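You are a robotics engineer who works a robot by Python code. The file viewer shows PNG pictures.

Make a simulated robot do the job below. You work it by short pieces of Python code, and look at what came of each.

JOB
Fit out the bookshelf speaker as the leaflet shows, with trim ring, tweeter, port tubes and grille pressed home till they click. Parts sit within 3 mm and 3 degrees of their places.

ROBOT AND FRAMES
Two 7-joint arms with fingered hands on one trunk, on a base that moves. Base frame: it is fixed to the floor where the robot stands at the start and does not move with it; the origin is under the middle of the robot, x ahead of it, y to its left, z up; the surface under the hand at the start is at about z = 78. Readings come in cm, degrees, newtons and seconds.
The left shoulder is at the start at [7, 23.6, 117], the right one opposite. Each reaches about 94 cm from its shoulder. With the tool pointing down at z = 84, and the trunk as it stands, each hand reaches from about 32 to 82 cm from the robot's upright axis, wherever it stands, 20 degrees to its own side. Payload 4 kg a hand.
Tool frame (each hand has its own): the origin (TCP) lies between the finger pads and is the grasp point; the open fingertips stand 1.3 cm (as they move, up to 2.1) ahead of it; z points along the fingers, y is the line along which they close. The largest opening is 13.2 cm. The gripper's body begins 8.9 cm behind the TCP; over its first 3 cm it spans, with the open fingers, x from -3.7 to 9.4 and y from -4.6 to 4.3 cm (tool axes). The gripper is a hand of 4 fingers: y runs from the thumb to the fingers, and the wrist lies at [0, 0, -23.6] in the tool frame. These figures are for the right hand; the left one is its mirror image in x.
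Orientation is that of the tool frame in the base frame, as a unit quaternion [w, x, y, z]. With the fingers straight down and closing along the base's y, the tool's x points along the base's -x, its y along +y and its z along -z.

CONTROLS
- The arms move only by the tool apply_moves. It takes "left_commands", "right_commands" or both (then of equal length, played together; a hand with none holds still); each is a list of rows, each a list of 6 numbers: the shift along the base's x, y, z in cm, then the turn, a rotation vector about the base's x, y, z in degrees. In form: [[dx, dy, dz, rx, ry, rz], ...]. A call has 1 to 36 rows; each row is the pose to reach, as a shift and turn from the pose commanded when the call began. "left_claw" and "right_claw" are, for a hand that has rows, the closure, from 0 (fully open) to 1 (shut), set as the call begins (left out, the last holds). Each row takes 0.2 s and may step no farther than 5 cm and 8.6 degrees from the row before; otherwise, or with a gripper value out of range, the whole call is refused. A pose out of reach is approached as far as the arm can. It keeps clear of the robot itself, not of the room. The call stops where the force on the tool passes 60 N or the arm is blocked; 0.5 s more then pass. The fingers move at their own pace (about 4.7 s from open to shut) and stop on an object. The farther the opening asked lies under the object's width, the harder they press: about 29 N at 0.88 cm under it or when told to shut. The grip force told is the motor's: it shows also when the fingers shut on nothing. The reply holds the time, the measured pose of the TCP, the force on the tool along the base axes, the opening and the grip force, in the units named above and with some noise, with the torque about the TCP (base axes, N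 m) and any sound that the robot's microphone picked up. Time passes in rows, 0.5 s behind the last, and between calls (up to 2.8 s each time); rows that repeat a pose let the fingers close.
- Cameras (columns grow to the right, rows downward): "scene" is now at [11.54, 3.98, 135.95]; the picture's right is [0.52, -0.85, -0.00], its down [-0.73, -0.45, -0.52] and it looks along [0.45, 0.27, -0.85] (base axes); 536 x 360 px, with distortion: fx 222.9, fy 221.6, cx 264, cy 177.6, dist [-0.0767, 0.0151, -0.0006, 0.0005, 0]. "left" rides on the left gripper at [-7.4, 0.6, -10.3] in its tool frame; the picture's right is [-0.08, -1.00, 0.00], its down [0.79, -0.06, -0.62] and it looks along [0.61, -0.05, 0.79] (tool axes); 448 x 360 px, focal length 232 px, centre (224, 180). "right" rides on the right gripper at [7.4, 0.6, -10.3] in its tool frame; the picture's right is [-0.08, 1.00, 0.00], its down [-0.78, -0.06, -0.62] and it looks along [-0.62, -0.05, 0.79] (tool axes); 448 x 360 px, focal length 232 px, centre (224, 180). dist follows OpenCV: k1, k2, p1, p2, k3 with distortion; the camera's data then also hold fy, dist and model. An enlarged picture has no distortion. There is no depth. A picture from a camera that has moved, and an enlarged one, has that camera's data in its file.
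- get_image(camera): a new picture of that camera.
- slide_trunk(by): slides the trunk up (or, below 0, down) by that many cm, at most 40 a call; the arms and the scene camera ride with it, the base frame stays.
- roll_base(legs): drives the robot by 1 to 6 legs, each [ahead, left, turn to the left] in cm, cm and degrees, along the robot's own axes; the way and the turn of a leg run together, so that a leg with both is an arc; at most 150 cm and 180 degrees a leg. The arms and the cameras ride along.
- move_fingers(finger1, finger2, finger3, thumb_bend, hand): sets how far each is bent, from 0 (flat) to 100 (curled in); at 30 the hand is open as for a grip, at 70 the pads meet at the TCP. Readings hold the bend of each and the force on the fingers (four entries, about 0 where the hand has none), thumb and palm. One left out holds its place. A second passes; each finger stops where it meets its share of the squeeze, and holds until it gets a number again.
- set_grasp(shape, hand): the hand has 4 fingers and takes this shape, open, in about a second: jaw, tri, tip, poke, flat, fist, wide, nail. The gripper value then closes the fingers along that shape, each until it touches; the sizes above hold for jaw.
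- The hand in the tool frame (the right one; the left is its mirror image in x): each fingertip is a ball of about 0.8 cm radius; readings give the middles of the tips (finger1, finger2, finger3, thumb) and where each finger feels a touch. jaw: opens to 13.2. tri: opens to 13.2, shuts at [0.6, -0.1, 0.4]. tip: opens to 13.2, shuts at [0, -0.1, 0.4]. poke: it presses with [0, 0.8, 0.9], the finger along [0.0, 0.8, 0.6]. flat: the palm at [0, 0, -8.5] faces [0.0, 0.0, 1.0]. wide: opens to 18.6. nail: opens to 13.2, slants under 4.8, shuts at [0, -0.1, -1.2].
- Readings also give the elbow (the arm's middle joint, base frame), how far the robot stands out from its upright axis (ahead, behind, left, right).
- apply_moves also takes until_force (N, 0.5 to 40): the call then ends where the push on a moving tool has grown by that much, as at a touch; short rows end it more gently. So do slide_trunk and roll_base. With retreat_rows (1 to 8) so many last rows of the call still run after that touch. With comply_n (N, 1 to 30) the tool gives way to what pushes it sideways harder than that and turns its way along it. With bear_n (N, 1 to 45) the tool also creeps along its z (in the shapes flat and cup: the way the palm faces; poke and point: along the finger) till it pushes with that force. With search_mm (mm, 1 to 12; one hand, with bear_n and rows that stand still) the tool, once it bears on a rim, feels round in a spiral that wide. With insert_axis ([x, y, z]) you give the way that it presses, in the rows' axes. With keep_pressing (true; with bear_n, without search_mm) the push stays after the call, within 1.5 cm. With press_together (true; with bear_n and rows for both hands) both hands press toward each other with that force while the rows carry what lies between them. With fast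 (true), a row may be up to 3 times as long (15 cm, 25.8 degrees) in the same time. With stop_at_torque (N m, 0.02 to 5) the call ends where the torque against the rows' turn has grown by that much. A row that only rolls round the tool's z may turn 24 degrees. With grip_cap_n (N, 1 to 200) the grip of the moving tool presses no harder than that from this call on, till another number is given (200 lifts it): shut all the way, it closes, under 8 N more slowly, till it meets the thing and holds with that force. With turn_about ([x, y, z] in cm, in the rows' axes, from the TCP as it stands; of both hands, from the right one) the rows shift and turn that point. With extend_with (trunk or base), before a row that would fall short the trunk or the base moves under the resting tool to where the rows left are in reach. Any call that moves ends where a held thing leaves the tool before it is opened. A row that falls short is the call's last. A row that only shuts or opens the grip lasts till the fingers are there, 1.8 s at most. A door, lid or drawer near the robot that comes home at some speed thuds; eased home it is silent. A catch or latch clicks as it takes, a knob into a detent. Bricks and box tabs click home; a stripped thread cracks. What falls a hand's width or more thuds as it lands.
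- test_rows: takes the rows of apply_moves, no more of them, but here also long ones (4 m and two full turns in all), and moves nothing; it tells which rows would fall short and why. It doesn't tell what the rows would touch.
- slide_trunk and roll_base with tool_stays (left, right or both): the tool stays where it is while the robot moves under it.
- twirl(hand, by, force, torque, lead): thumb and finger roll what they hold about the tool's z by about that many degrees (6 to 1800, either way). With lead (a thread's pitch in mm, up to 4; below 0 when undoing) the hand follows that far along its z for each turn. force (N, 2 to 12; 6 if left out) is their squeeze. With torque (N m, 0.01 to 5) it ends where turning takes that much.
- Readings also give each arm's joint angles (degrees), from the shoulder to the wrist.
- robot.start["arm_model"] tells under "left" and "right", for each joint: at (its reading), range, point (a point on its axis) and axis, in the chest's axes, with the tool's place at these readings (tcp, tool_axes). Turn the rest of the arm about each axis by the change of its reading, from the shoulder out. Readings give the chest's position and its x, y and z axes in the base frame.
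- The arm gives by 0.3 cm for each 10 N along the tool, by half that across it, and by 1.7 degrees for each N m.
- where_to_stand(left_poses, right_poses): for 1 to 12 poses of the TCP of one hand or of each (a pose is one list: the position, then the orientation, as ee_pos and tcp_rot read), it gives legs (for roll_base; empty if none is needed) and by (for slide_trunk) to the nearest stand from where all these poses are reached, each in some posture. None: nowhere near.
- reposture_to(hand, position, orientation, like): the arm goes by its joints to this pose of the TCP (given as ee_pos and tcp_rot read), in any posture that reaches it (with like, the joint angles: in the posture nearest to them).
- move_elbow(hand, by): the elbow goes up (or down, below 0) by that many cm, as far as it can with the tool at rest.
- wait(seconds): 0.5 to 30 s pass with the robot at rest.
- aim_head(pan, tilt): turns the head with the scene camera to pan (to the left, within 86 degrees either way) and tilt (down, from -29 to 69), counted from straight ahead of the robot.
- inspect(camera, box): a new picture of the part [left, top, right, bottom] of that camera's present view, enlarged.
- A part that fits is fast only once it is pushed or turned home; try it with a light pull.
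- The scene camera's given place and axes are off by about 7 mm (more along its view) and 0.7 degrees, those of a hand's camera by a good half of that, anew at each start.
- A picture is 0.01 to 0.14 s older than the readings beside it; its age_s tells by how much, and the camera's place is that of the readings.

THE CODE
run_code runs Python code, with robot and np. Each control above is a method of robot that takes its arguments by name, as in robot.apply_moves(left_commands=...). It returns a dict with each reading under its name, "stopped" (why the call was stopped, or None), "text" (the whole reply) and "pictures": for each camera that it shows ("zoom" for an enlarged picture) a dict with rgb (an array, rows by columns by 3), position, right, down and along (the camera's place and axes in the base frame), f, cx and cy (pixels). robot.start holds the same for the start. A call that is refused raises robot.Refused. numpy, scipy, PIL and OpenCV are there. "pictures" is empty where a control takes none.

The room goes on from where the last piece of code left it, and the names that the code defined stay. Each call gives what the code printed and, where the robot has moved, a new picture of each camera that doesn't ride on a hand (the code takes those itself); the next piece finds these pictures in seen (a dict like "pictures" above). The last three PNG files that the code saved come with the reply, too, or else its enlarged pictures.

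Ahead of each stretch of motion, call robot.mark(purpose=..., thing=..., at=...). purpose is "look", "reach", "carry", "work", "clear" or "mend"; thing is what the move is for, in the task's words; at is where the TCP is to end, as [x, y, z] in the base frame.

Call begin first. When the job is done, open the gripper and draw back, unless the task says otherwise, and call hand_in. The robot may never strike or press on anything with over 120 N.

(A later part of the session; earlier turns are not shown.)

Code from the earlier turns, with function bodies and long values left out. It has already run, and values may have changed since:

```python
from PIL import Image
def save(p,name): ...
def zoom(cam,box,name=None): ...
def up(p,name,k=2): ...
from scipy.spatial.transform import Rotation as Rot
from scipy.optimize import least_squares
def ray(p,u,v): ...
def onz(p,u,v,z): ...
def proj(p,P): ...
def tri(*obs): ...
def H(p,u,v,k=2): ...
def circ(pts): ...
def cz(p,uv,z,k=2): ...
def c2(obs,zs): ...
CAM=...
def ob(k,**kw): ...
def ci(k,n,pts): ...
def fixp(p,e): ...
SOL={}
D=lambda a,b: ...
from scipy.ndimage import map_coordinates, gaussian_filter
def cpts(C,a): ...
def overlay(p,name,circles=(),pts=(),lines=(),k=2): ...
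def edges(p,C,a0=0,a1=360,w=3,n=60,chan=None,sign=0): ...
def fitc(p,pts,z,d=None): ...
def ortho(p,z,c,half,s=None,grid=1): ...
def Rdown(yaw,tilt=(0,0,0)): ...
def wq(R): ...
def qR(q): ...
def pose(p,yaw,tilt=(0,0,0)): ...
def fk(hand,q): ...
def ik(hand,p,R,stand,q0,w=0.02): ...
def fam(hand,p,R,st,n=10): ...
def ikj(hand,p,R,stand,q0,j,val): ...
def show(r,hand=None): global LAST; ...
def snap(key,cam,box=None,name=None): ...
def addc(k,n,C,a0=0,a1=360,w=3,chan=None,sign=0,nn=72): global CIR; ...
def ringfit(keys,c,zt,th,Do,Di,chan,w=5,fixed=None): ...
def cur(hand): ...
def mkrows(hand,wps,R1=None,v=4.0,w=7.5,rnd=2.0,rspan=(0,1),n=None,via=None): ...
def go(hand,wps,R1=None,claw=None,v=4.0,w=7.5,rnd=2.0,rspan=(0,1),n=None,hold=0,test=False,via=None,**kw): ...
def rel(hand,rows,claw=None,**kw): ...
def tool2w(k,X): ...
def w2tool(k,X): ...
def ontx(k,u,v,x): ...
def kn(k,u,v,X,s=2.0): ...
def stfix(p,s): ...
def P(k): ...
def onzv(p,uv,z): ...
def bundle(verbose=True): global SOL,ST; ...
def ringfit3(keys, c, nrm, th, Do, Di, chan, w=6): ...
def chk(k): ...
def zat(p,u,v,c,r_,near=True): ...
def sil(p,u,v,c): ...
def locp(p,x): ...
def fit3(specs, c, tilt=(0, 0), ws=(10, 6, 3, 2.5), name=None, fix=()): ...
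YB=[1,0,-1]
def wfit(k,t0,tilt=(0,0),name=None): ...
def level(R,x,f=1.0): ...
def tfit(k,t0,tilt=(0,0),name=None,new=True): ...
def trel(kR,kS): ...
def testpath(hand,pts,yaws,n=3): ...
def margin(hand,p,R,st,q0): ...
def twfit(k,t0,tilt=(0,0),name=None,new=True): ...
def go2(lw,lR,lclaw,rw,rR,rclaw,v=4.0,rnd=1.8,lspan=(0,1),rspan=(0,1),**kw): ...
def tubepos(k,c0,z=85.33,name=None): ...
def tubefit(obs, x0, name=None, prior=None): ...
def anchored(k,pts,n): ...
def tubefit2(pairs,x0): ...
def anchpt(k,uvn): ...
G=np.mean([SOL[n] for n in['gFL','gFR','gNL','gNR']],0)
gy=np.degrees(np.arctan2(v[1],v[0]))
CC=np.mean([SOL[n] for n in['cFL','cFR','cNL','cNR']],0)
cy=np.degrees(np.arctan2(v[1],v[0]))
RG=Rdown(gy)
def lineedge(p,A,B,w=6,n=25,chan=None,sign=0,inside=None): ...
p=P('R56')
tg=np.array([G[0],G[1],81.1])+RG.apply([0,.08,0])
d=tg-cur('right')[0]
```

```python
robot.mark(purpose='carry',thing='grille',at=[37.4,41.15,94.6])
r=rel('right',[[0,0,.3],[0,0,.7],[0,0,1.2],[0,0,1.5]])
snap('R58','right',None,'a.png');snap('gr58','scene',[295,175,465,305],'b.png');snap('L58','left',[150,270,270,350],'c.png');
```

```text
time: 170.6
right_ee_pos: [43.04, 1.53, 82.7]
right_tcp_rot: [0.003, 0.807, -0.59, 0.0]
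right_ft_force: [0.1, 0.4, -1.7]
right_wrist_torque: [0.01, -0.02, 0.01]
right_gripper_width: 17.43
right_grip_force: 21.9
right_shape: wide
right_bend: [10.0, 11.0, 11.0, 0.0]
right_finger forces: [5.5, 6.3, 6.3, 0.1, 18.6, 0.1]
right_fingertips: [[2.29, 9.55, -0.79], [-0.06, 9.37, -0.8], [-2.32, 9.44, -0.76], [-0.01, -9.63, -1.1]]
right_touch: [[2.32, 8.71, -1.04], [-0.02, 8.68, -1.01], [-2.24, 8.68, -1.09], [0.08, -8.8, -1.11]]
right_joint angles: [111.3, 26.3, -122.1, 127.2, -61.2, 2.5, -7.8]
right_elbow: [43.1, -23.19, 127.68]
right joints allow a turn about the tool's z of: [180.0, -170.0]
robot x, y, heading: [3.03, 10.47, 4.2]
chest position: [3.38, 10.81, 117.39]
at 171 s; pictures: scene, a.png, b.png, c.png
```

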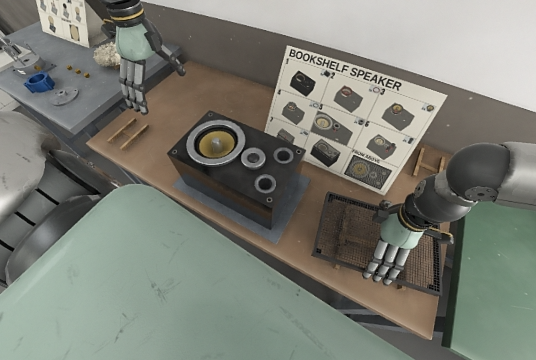

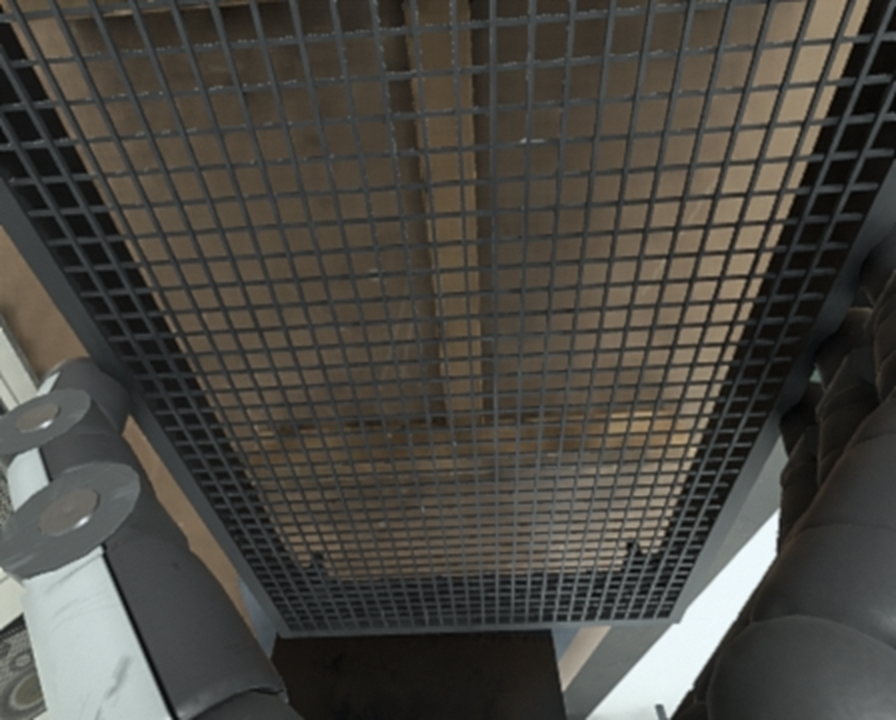

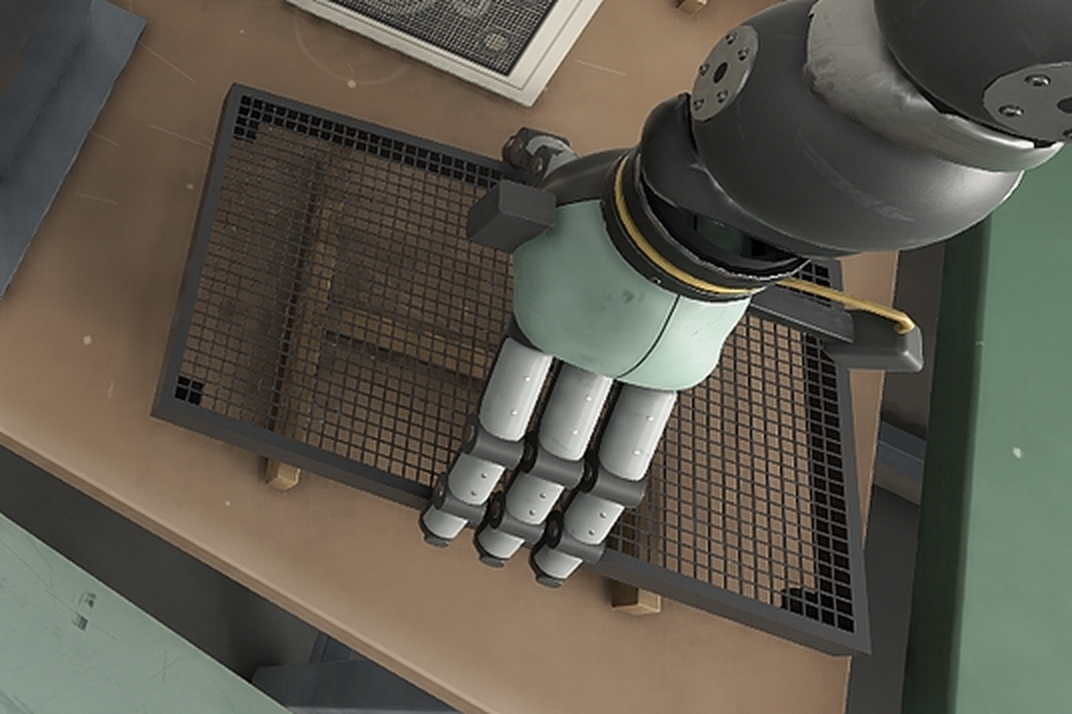

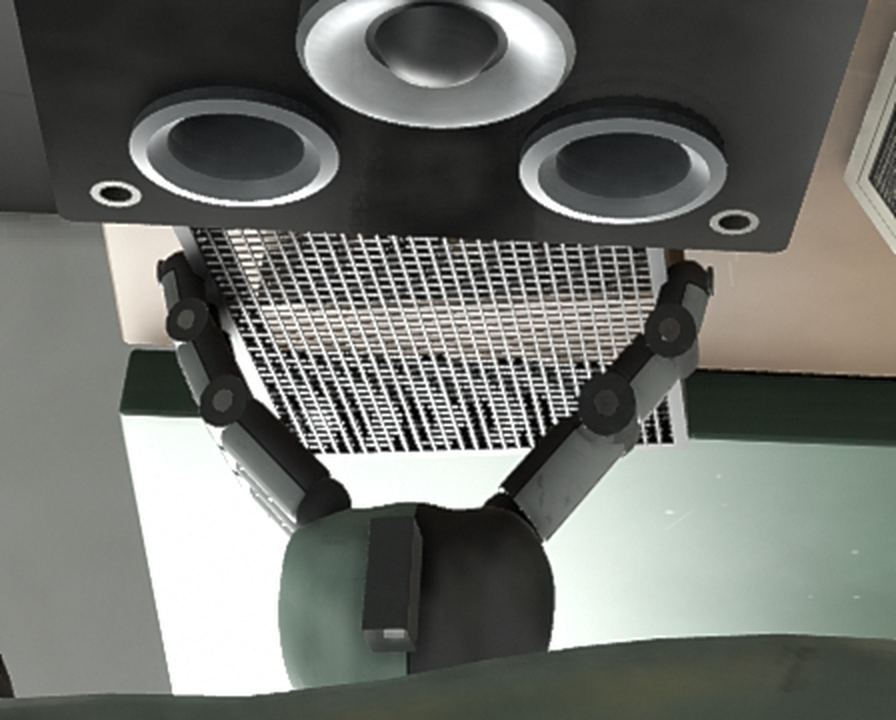

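```python
p,_=cur('right')
wp=[[p[0],p[1]+1,98.3],[39.6,22.5,98.6]]
go('right',wp,Rdown(cy-2),test=True)
r=go('right',wp,Rdown(cy-2),v=2.8,rnd=1.8,rspan=(.15,1))
if not r['stopped'] and r['right_finger forces'][4]>14 and r['right_touch'][1][2]<-.85:
    r=show(robot.roll_base(legs=[[-.2,17.2,2]]),'right')
snap('R59','right',None,'a.png');snap('gr59','scene',[190,110,400,280],'b.png');snap('L59','left',None,'c.png');
```

```text
every row is in reach
right fingertips at the last pose, as now bent (base frame): [[30.4, 19.4, 99.3], [30.2, 21.7, 99.3], [30.0, 24.0, 99.4], [49.2, 23.4, 99.7]]
time: 174.4
right_ee_pos: [39.6, 22.77, 98.55]
right_tcp_rot: [-0.003, 0.738, -0.674, 0.0]
right_ft_force: [-0.1, -0.8, -1.7]
right_wrist_torque: [-0.03, -0.02, 0.01]
right_gripper_width: 17.42
right_grip_force: 21.7
right_shape: wide
right_bend: [11.0, 11.0, 11.0, 0.0]
right_finger forces: [5.0, 6.0, 6.7, 0.0, 18.2, 0.1]
right_fingertips: [[2.38, 9.37, -0.73], [0.08, 9.48, -0.78], [-2.31, 9.43, -0.75], [-0.01, -9.63, -1.1]]
right_touch: [[2.32, 8.68, -1.0], [-0.03, 8.66, -1.03], [-2.29, 8.71, -1.01], [0.05, -8.92, -1.15]]
right_joint angles: [125.8, -2.2, -101.0, 107.5, -66.3, 29.7, 21.2]
right_elbow: [39.55, -6.19, 137.18]
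right joints allow a turn about the tool's z of: [150.0, -210.0]
robot x, y, heading: [3.03, 10.47, 4.2]
chest position: [3.27, 11.0, 117.31]
time: 176.3
right_ee_pos: [37.5, 40.92, 98.55]
right_tcp_rot: [-0.003, 0.75, -0.661, 0.0]
right_ft_force: [-0.8, 0.7, -2.1]
right_wrist_torque: [-0.02, 0.0, -0.05]
right_gripper_width: 17.42
right_grip_force: 22.5
right_shape: wide
right_bend: [11.0, 11.0, 11.0, 0.0]
right_finger forces: [5.1, 6.1, 6.8, 0.0, 18.3, 0.1]
right_fingertips: [[2.38, 9.37, -0.73], [0.08, 9.48, -0.78], [-2.31, 9.43, -0.75], [-0.01, -9.63, -1.1]]
right_touch: [[2.23, 8.71, -1.0], [0.03, 8.75, -1.07], [-2.28, 8.7, -1.04], [-0.08, -8.94, -1.11]]
right_joint angles: [125.7, -2.3, -101.0, 107.4, -66.3, 29.7, 21.2]
right_elbow: [38.35, 11.95, 137.27]
robot x, y, heading: [1.69, 27.1, 6.0]
chest position: [1.62, 27.83, 117.31]
at 176 s; pictures: scene, a.png, b.png, c.png
```

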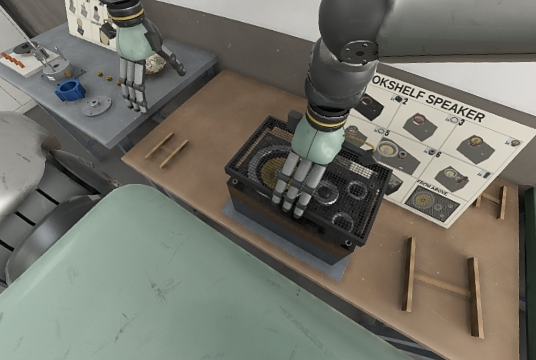

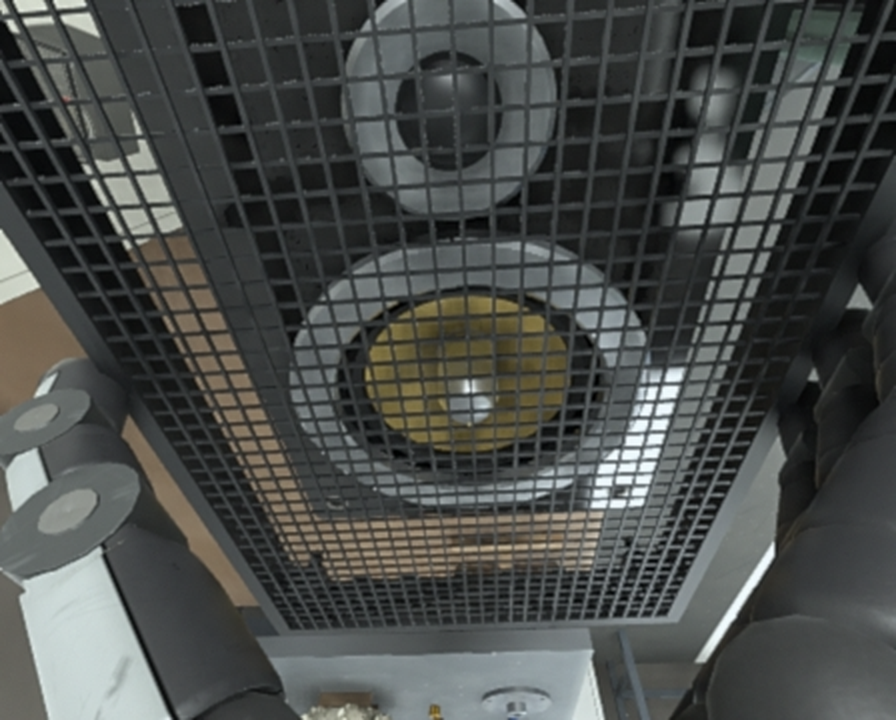

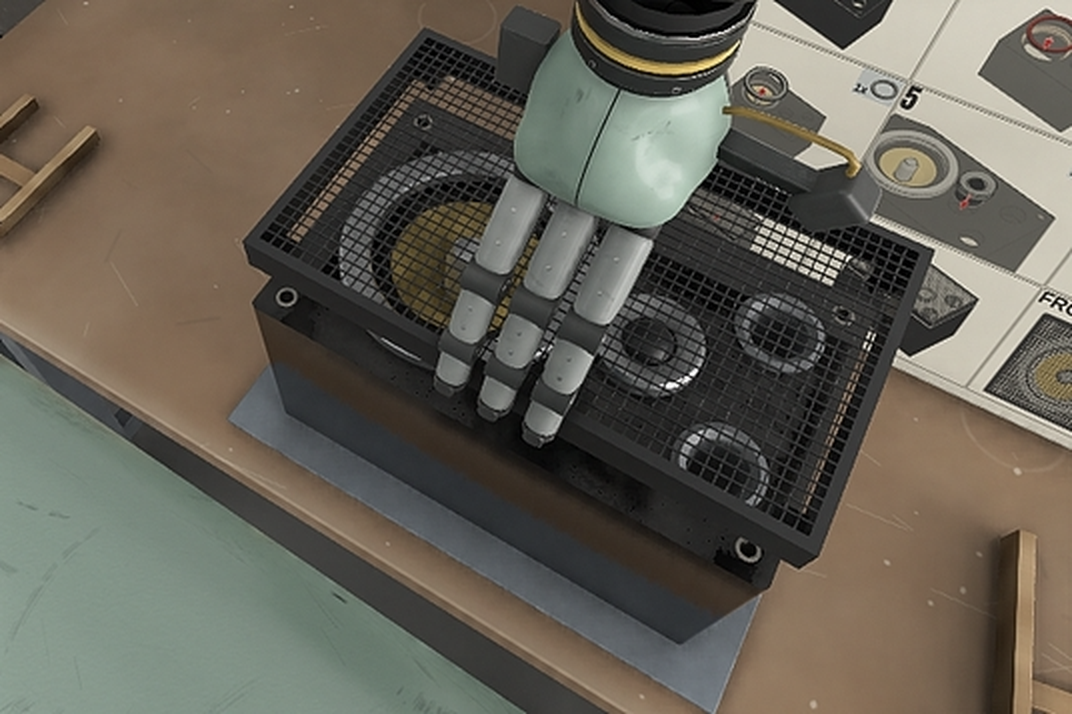

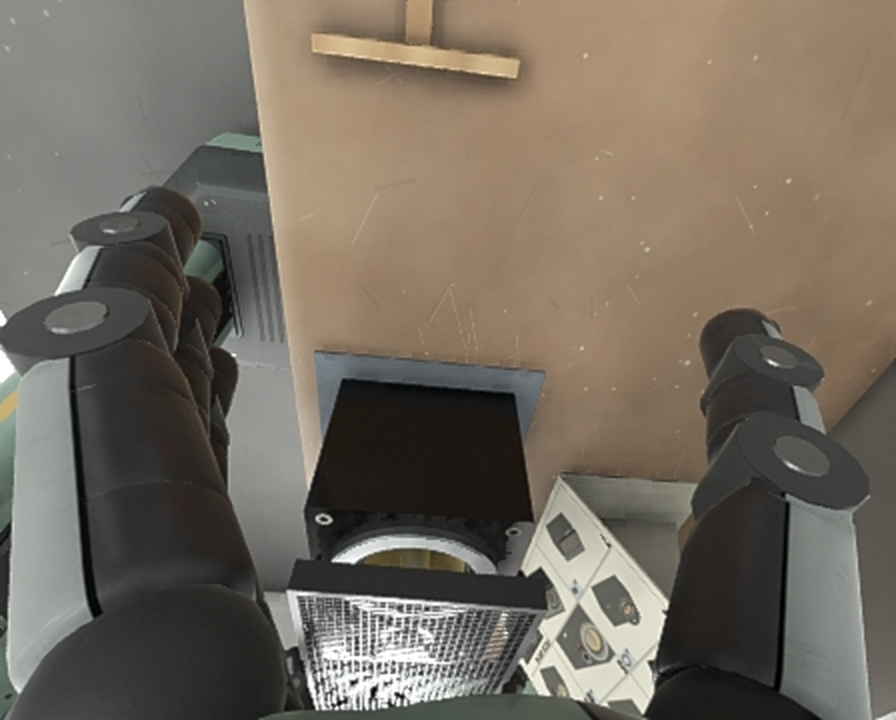

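```python
def upg(p,name,g=.6,k=2):
    a=(255*(np.asarray(p['rgb'])/255.)**g).astype(np.uint8);im=Image.fromarray(a);im.resize((im.width*k,im.height*k),Image.LANCZOS).save(name)
upg(snap('L59z','left',[135,235,285,355]),'a.png');upg(snap('g59a','scene',[215,108,335,193]),'b.png');upg(snap('g59b','scene',[300,160,430,262]),'c.png')
```

```text
at 176 s; pictures: a.png, b.png, c.png
```

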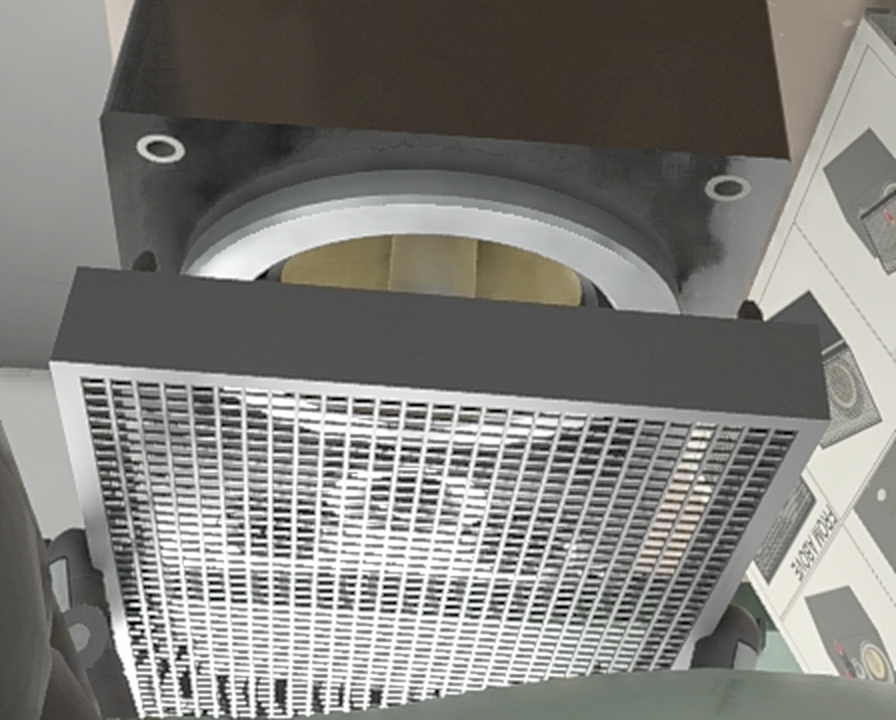

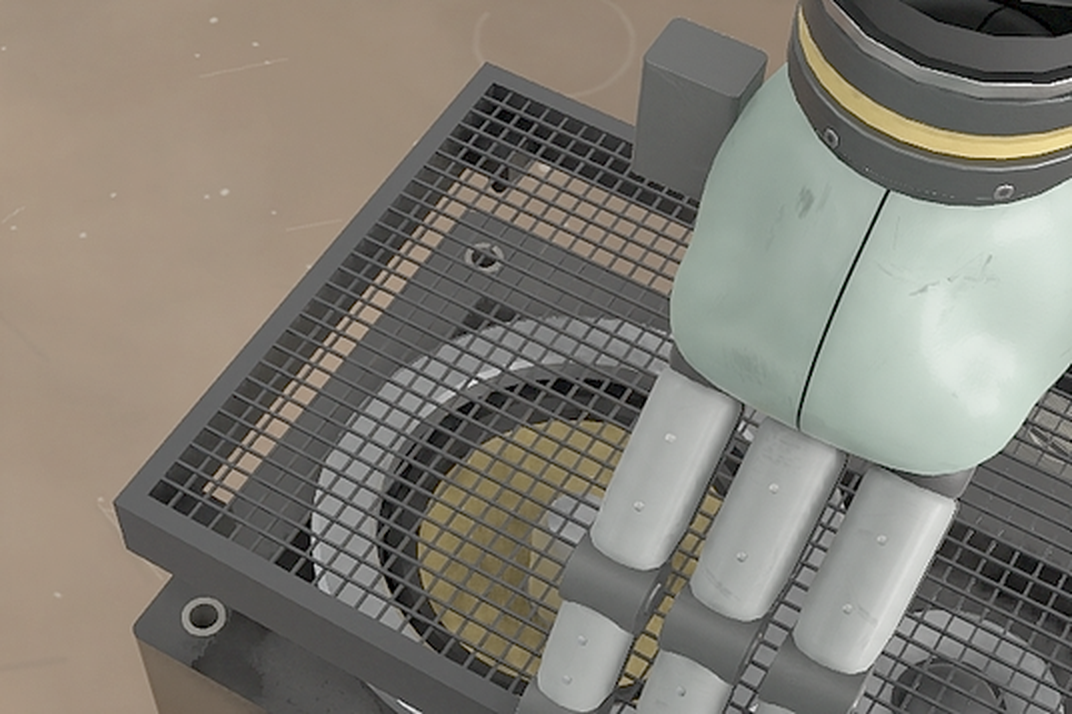

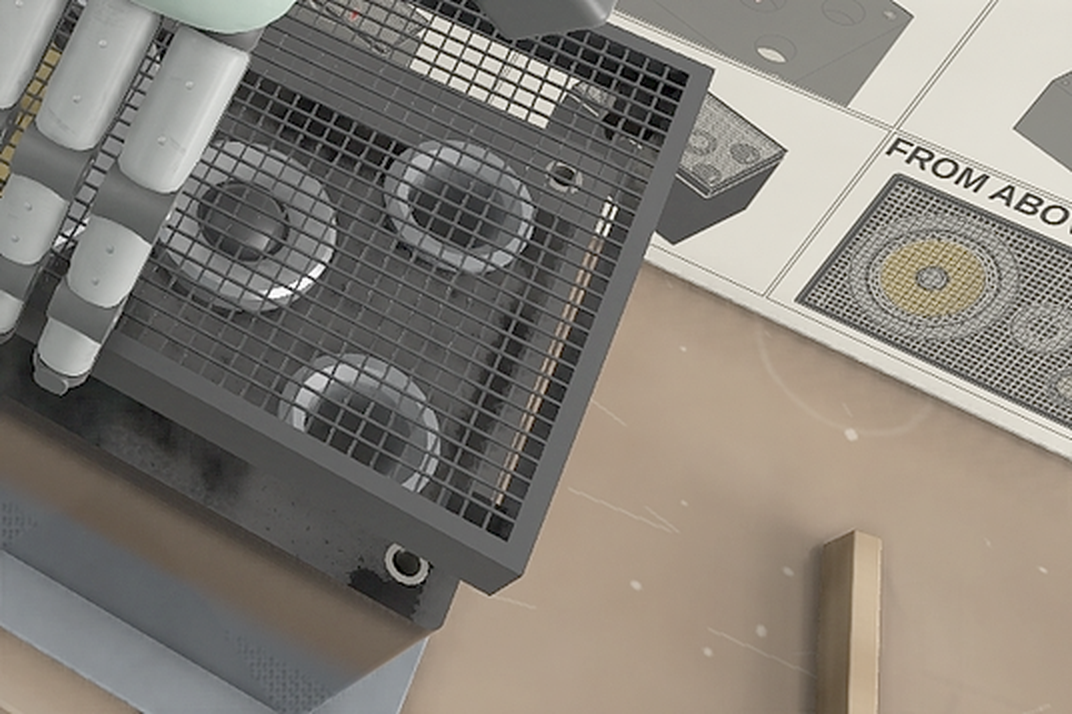

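```python
RC=Rot.from_euler('z',cy-90,degrees=True)  # cabinet axes: x away from robot, y left
sg={'NL':(-1,1),'FL':(1,1),'NR':(-1,-1),'FR':(1,-1)}
SW=(D('cNL','cFL')+D('cNR','cFR'))/4;SL=(D('cNL','cNR')+D('cFL','cFR'))/4
def gfit(obs,z0):
    cams=sorted({CAM[k] for k in obs});PP={k:P(k) for k in obs}
    def pt(x,n):
        a,b=sg[n[1:]]
        if n[0]=='c': return CC+RC.apply([a*SW,b*SL,0])
        l={'g':[a*x[6],b*x[7],0],'b':[a*x[6],b*x[7],-x[8]],'p':[a*SW,b*SL,-x[9]]}[n[0]]
        return CC+RC.apply(x[:3]+Rot.from_rotvec(np.radians(x[3:6])).apply(l))
    def f(x):
        r=[]
        for k,o in obs.items():
            i=10+6*cams.index(CAM[k]);p=fixp(PP[k],x[i:i+6])
            for n,(u,v) in o.items(): r+=list((proj(p,pt(x,n))-[(u+.5)/2-.5,(v+.5)/2-.5])/.6)
        r+=list((x[6:10]-[8.73,14.75,2.13,3.2])/[.05,.07,.1,.5])
        r+=list(x[10:]/np.tile([.15,.15,.15,.25,.25,.25],len(cams)));return np.array(r)
    s=least_squares(f,np.r_[0,0,z0,0,0,0,8.73,14.75,2.13,3.2,np.zeros(6*len(cams))]+1e-3);x=s.x
    sd=np.sqrt(np.diag(np.linalg.inv(s.jac.T@s.jac)))
    print('cab axes: pos',x[:3],'rot',x[3:6],'size',x[6:10],'sd',sd[:6],'max res',np.abs(s.fun).max().round(1))
    for n in sg: print('  peg',n,RC.inv().apply(pt(x,'p'+n)-pt(x,'c'+n)))
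    return x
xg=gfit({'L59z':dict(cNL=(160,149),cFL=(727,188),gNL=(50,360),gFL=(831,420),bNL=(79,267),bFL=(819,324),pNL=(147,253),pFL=(750,303)),
 'g59a':dict(cNL=(204,616),cFL=(484,258),gNL=(114,502),gFL=(487,62),bNL=(127,550)),
 'g59b':dict(cNR=(406,564),cFR=(564,177),gNR=(522,575),gFR=(714,67),bNR=(492,597))},6.3)
```

```text
cab axes: pos [ 0.17 -0.25  6.08] rot [ 0.19 -0.7  -0.42] size [ 8.8  14.78  2.18  3.27] sd [0.03 0.02 0.05 0.19 0.14 0.11] max res 1.5
  peg NL [ 0.31 -0.19  2.77]
  peg FL [ 0.3  -0.3   2.95]
  peg NR [ 0.11 -0.18  2.67]
  peg FR [ 0.11 -0.29  2.86]
at 176 s; pictures: none, as the robot has not moved
```

```python
d=RC.apply([-xg[0],-xg[1],0]);w_=RC.apply(-xg[3:6])
r=rel('right',[np.r_[d[:2]*f,-z,w_*f] for f,z in[(.3,.3),(.7,.9),(1,1.5),(1,2.0),(1,2.25)]])
def gsn(n):
    upg(snap('L%dz'%n,'left',[135,235,285,355]),'a.png');upg(snap('g%da'%n,'scene',[215,112,335,197]),'b.png');upg(snap('g%db'%n,'scene',[300,162,430,264]),'c.png')
gsn(60)
```

```text
time: 177.6
right_ee_pos: [37.29, 40.92, 96.3]
right_tcp_rot: [0.0, 0.752, -0.659, -0.001]
right_ft_force: [0.0, -0.4, -2.2]
right_wrist_torque: [0.0, 0.0, 0.04]
right_gripper_width: 17.42
right_grip_force: 21.6
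right_shape: wide
right_bend: [11.0, 11.0, 11.0, 0.0]
right_finger forces: [5.2, 6.1, 6.7, 0.0, 18.1, 0.0]
right_fingertips: [[2.38, 9.37, -0.73], [0.08, 9.48, -0.78], [-2.31, 9.43, -0.75], [-0.01, -9.63, -1.1]]
right_touch: [[2.32, 8.64, -1.01], [-0.02, 8.69, -1.08], [-2.27, 8.71, -0.98], [0.03, -8.88, -1.13]]
right_joint angles: [123.4, -3.3, -102.3, 107.6, -65.4, 27.4, 21.4]
right_elbow: [39.07, 12.8, 135.86]
right joints allow a turn about the tool's z of: [150.0, -210.0]
robot x, y, heading: [1.69, 27.09, 5.9]
chest position: [1.51, 27.69, 117.39]
at 178 s; pictures: scene, a.png, b.png, c.png
```

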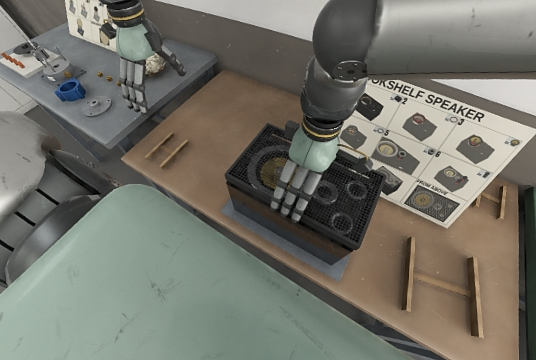

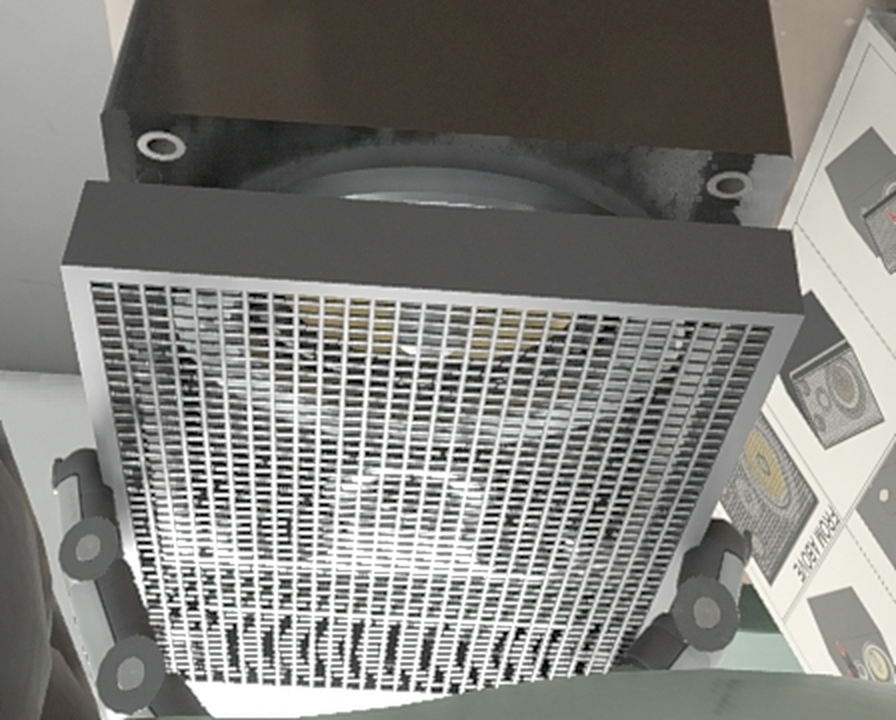

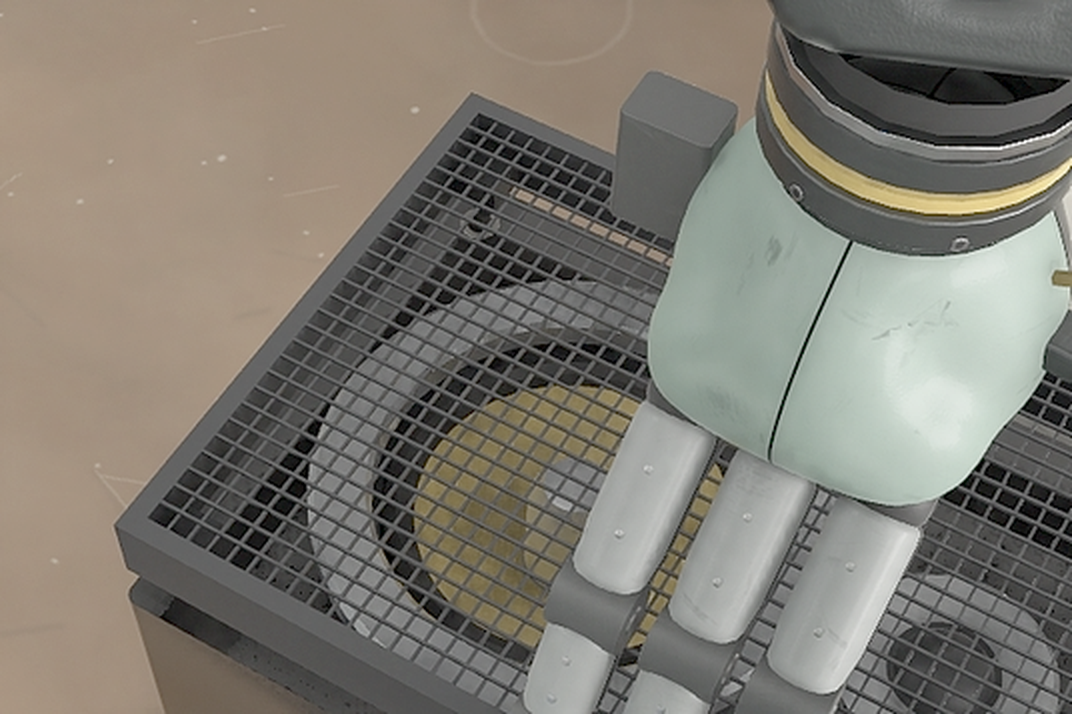

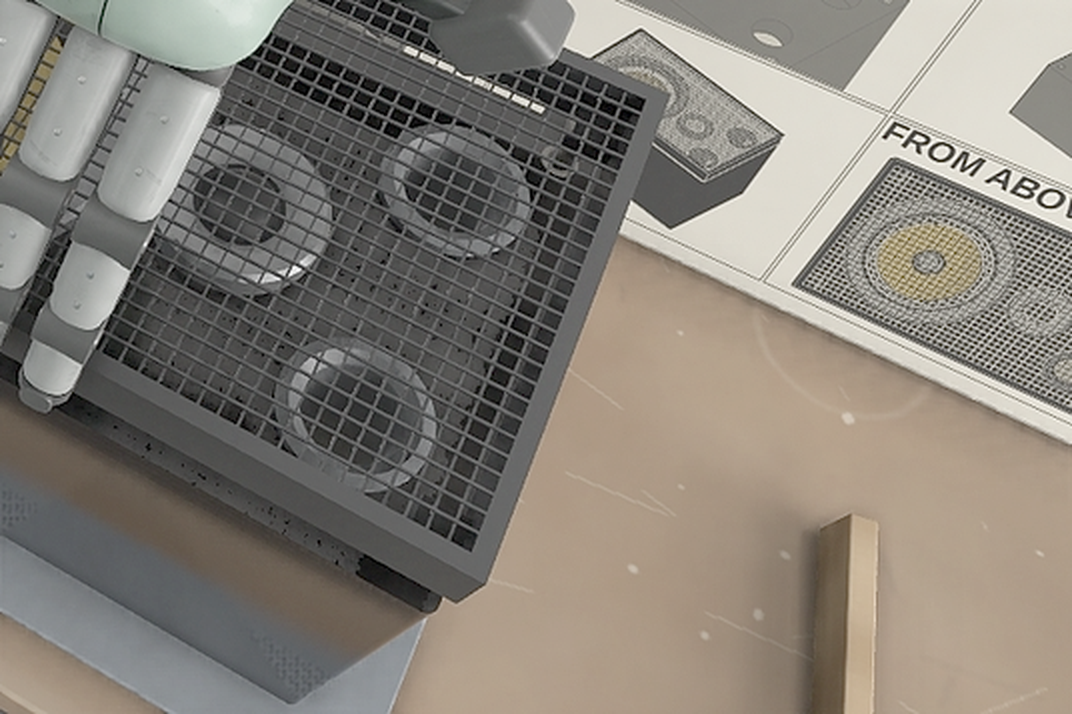

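```python
xg=gfit({'L60z':dict(cNL=(161,146),cFL=(729,185),gNL=(61,265),gFL=(804,316),bNL=(87,181),bFL=(793,231)),
 'g60a':dict(cNL=(200.5,582),cFL=(481,224),gNL=(115,526),gFL=(472,93),bNL=(127,571)),
 'g60b':dict(cNR=(402.5,547.5),cFR=(560,160),gNR=(487,581),gFR=(668,94),bNR=(457,603))},3.9)
```

```text
cab axes: pos [-0.07 -0.22  3.87] rot [ 0.36 -0.18  0.11] size [ 8.8  14.78  2.17  3.2 ] sd [0.03 0.02 0.06 0.21 0.15 0.11] max res 1.6
  peg NL [-0.09 -0.21  0.73]
  peg FL [-0.09 -0.18  0.78]
  peg NR [-0.03 -0.21  0.56]
  peg FR [-0.03 -0.18  0.61]
at 178 s; pictures: none, as the robot has not moved
```

```python
p0,_=cur('right');d=RC.apply([.06,.2,0]);goal=p0+d
r=rel('right',[[d[0]*.6,d[1]*.6,-.1,-.1,0,0],[d[0],d[1],-.25,-.2,0,0]])
e=goal-cur('right')[0];print('residual',e)
e=np.clip(e[:2],-.15,.15)*.7
r=rel('right',[[e[0],e[1],-z] for z in(.12,.3,.5,.7,.9,1.1,1.3,1.45)],until_force=4)
gsn(61)
```

```text
time: 178.4
right_ee_pos: [37.42, 41.14, 96.12]
right_tcp_rot: [0.0, 0.752, -0.659, -0.001]
right_ft_force: [0.5, 0.1, -1.9]
right_wrist_torque: [-0.04, 0.05, 0.02]
right_gripper_width: 17.44
right_grip_force: 22.7
right_shape: wide
right_bend: [11.0, 11.0, 12.0, 0.0]
right_finger forces: [5.0, 5.6, 6.9, 0.0, 17.5, 0.0]
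right_fingertips: [[2.38, 9.37, -0.73], [0.08, 9.48, -0.78], [-2.27, 9.28, -0.7], [-0.01, -9.63, -1.1]]
right_touch: [[2.34, 8.8, -0.97], [-0.01, 8.74, -1.04], [-2.32, 8.58, -0.96], [0.0, -8.89, -1.11]]
right_joint angles: [123.2, -3.7, -102.6, 107.0, -65.3, 27.2, 21.1]
right_elbow: [38.82, 12.93, 135.54]
right joints allow a turn about the tool's z of: [150.0, -210.0]
robot x, y, heading: [1.69, 27.09, 5.9]
chest position: [1.51, 27.68, 117.39]
residual [-0.1  -0.01  0.18]
time: 180.3
right_ee_pos: [37.31, 41.27, 94.6]
right_tcp_rot: [0.002, 0.753, -0.658, -0.002]
right_ft_force: [-1.0, 0.2, 0.7]
right_wrist_torque: [0.0, 0.1, 0.01]
right_gripper_width: 17.37
right_grip_force: 22.2
right_shape: wide
right_bend: [11.0, 11.0, 12.0, 0.0]
right_finger forces: [5.2, 5.3, 6.8, 0.0, 16.3, 0.1]
right_fingertips: [[2.38, 9.37, -0.73], [0.02, 9.34, -0.72], [-2.27, 9.28, -0.7], [0.07, -9.7, -1.06]]
right_touch: [[2.28, 8.6, -0.96], [-0.02, 8.53, -0.9], [-2.29, 8.62, -1.05], [0.0, -9.04, -1.1]]
right_joint angles: [121.7, -4.3, -103.6, 107.0, -64.8, 25.8, 21.4]
right_elbow: [39.55, 13.15, 134.92]
right joints allow a turn about the tool's z of: [150.0, -200.0]
robot x, y, heading: [1.69, 27.09, 5.9]
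chest position: [1.49, 27.67, 117.4]
at 180 s; pictures: scene, a.png, b.png, c.png
```

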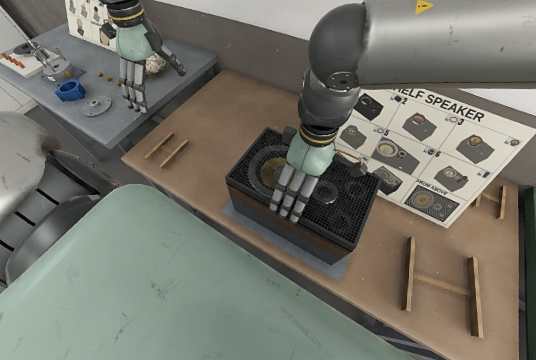

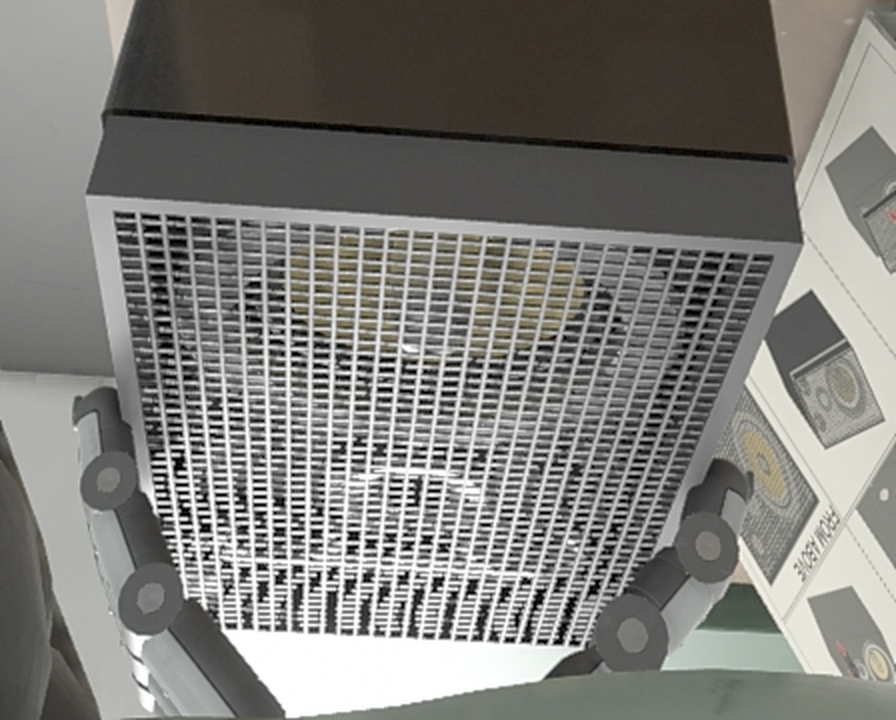

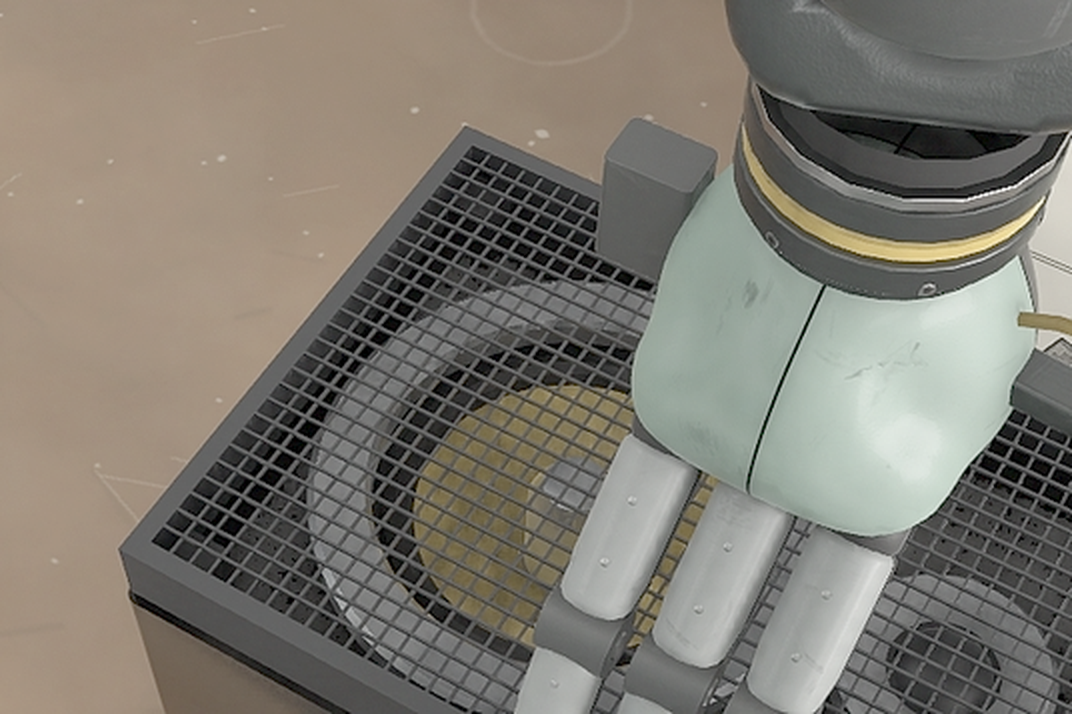

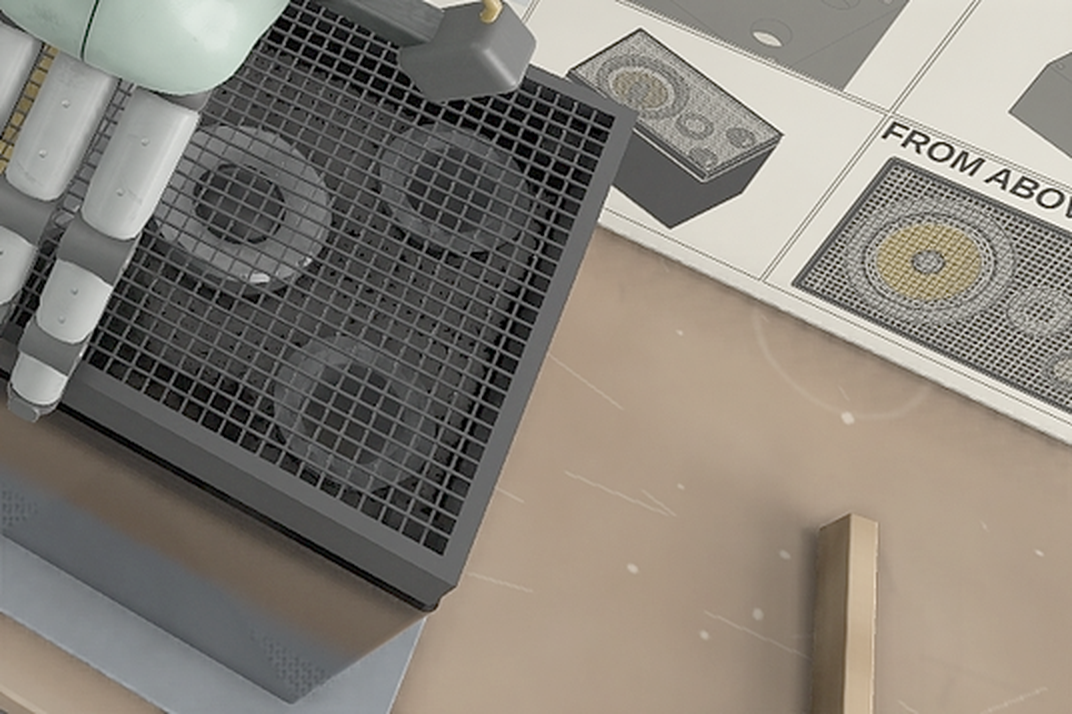

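```python
robot.mark(purpose='work',thing='grille',at=[37.3,41.25,94.3])
r=rel('right',[[0,0,-z] for z in np.arange(.15,1.81,.15)],until_force=32)
gsn(62)
```

```text
time: 183.1
right_ee_pos: [37.48, 41.22, 94.46]
right_tcp_rot: [-0.001, 0.752, -0.659, -0.005]
right_ft_force: [-0.3, -3.0, 3.1]
right_wrist_torque: [0.04, 0.06, 0.02]
right_gripper_width: 17.39
right_grip_force: 21.8
right_shape: wide
right_bend: [10.0, 10.0, 10.0, 0.0]
right_finger forces: [6.2, 6.2, 6.4, 0.0, 17.8, 0.1]
right_fingertips: [[2.22, 9.5, -0.76], [0.03, 9.5, -0.74], [-2.33, 9.56, -0.79], [-0.04, -9.45, -1.03]]
right_touch: [[2.24, 8.72, -1.06], [-0.01, 8.79, -1.09], [-2.37, 8.8, -1.05], [0.02, -8.77, -1.16]]
right_joint angles: [121.3, -4.2, -103.5, 107.0, -64.8, 25.1, 21.2]
right_elbow: [39.71, 13.03, 134.49]
right joints allow a turn about the tool's z of: [150.0, -200.0]
robot x, y, heading: [1.69, 27.1, 6.0]
chest position: [1.56, 27.62, 117.44]
heard: snap
stopped in row 12 (right hand): the force on the tool changed by as much as was asked; the commanded pose now lies on the row's line, as far along as the tool got
at 183 s; pictures: scene, a.png, b.png, c.png
```

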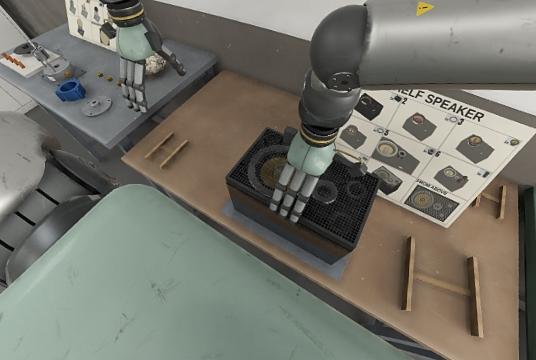

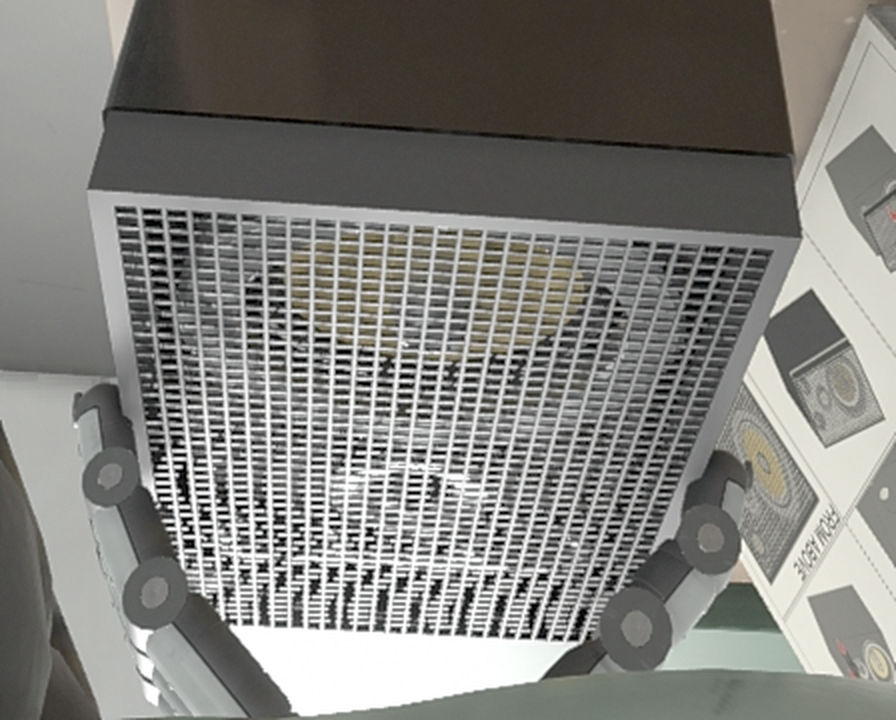

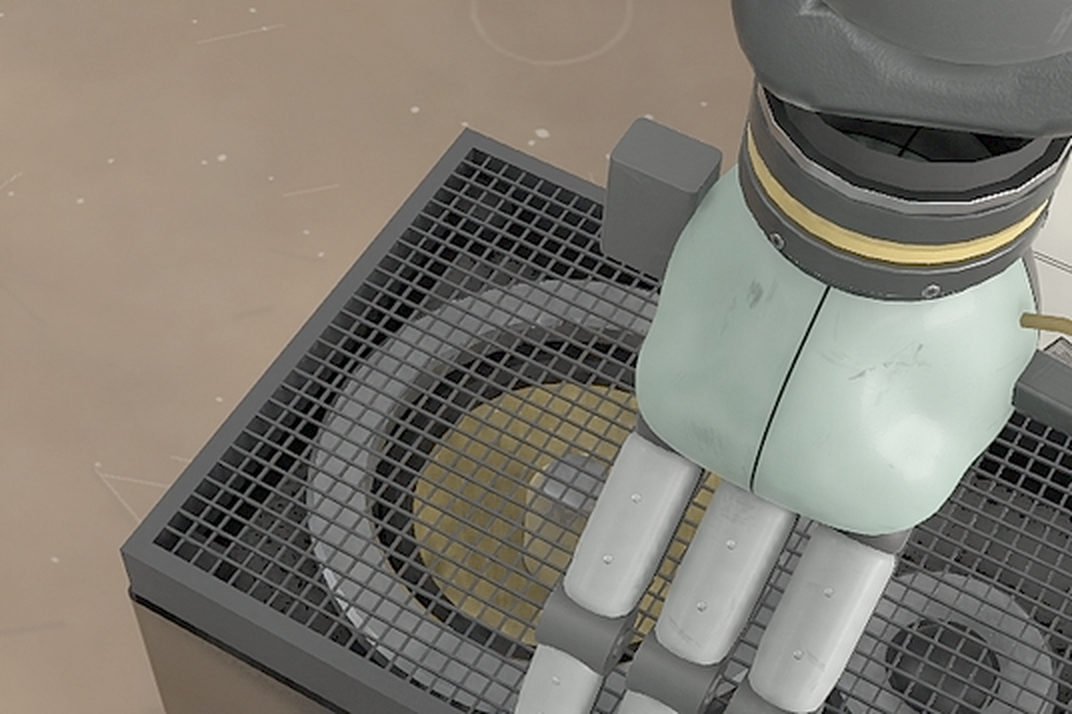

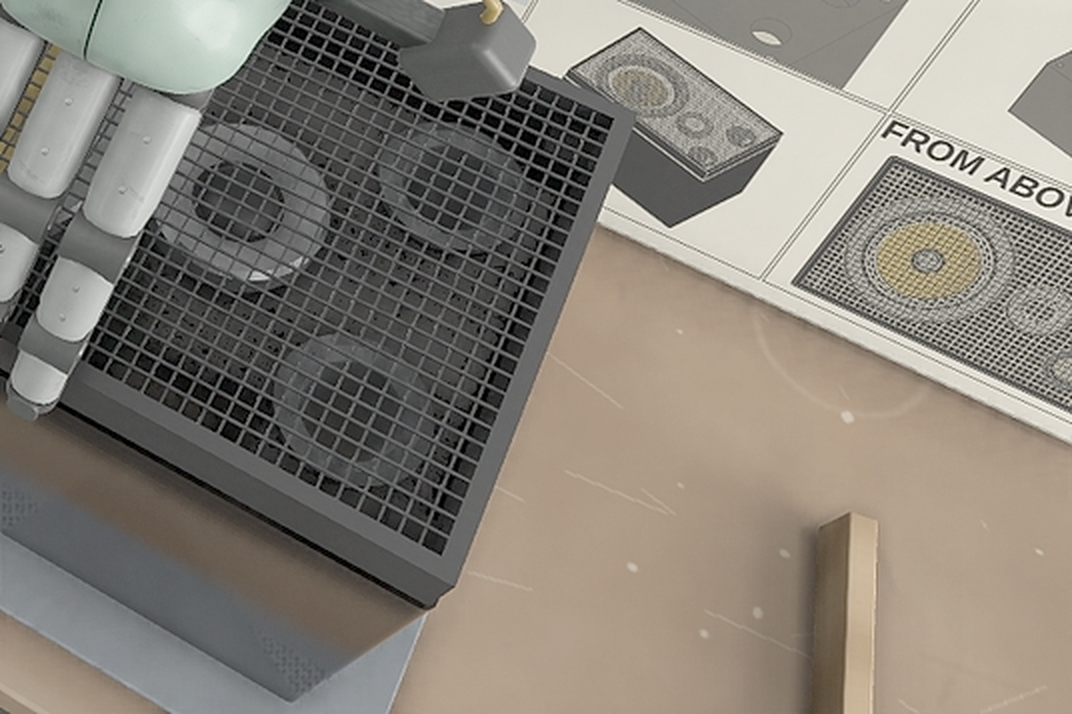

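```python
r=rel('right',[[0,-.03,.12],[0,-.06,.24],[0,-.08,.34],[0,-.08,.34],[0,-.08,.34]])
upg(snap('L63z','left',[135,235,285,355]),'a.png')
```

```text
time: 184.1
right_ee_pos: [37.42, 41.27, 94.62]
right_tcp_rot: [0.003, 0.753, -0.658, -0.001]
right_ft_force: [1.8, 1.4, -3.8]
right_mean force: [2.72, 0.75, -3.47]
right_wrist_torque: [0.02, 0.02, 0.03]
right_gripper_width: 17.4
right_grip_force: 21.6
right_shape: wide
right_bend: [10.0, 11.0, 11.0, 0.0]
right_finger forces: [5.5, 5.4, 5.7, 0.0, 19.8, 0.0]
right_fingertips: [[2.34, 9.41, -0.79], [0.03, 9.31, -0.74], [-2.23, 9.47, -0.77], [0.01, -9.55, -0.99]]
right_touch: [[2.35, 8.71, -0.99], [-0.04, 8.66, -0.99], [-2.3, 8.68, -0.97], [0.0, -8.91, -1.09]]
right_joint angles: [121.5, -4.3, -103.4, 107.1, -65.2, 25.5, 21.4]
right_elbow: [39.58, 13.2, 134.62]
right joints allow a turn about the tool's z of: [150.0, -200.0]
robot x, y, heading: [1.7, 27.1, 6.0]
chest position: [1.69, 27.63, 117.26]
at 184 s; pictures: scene, a.png
```

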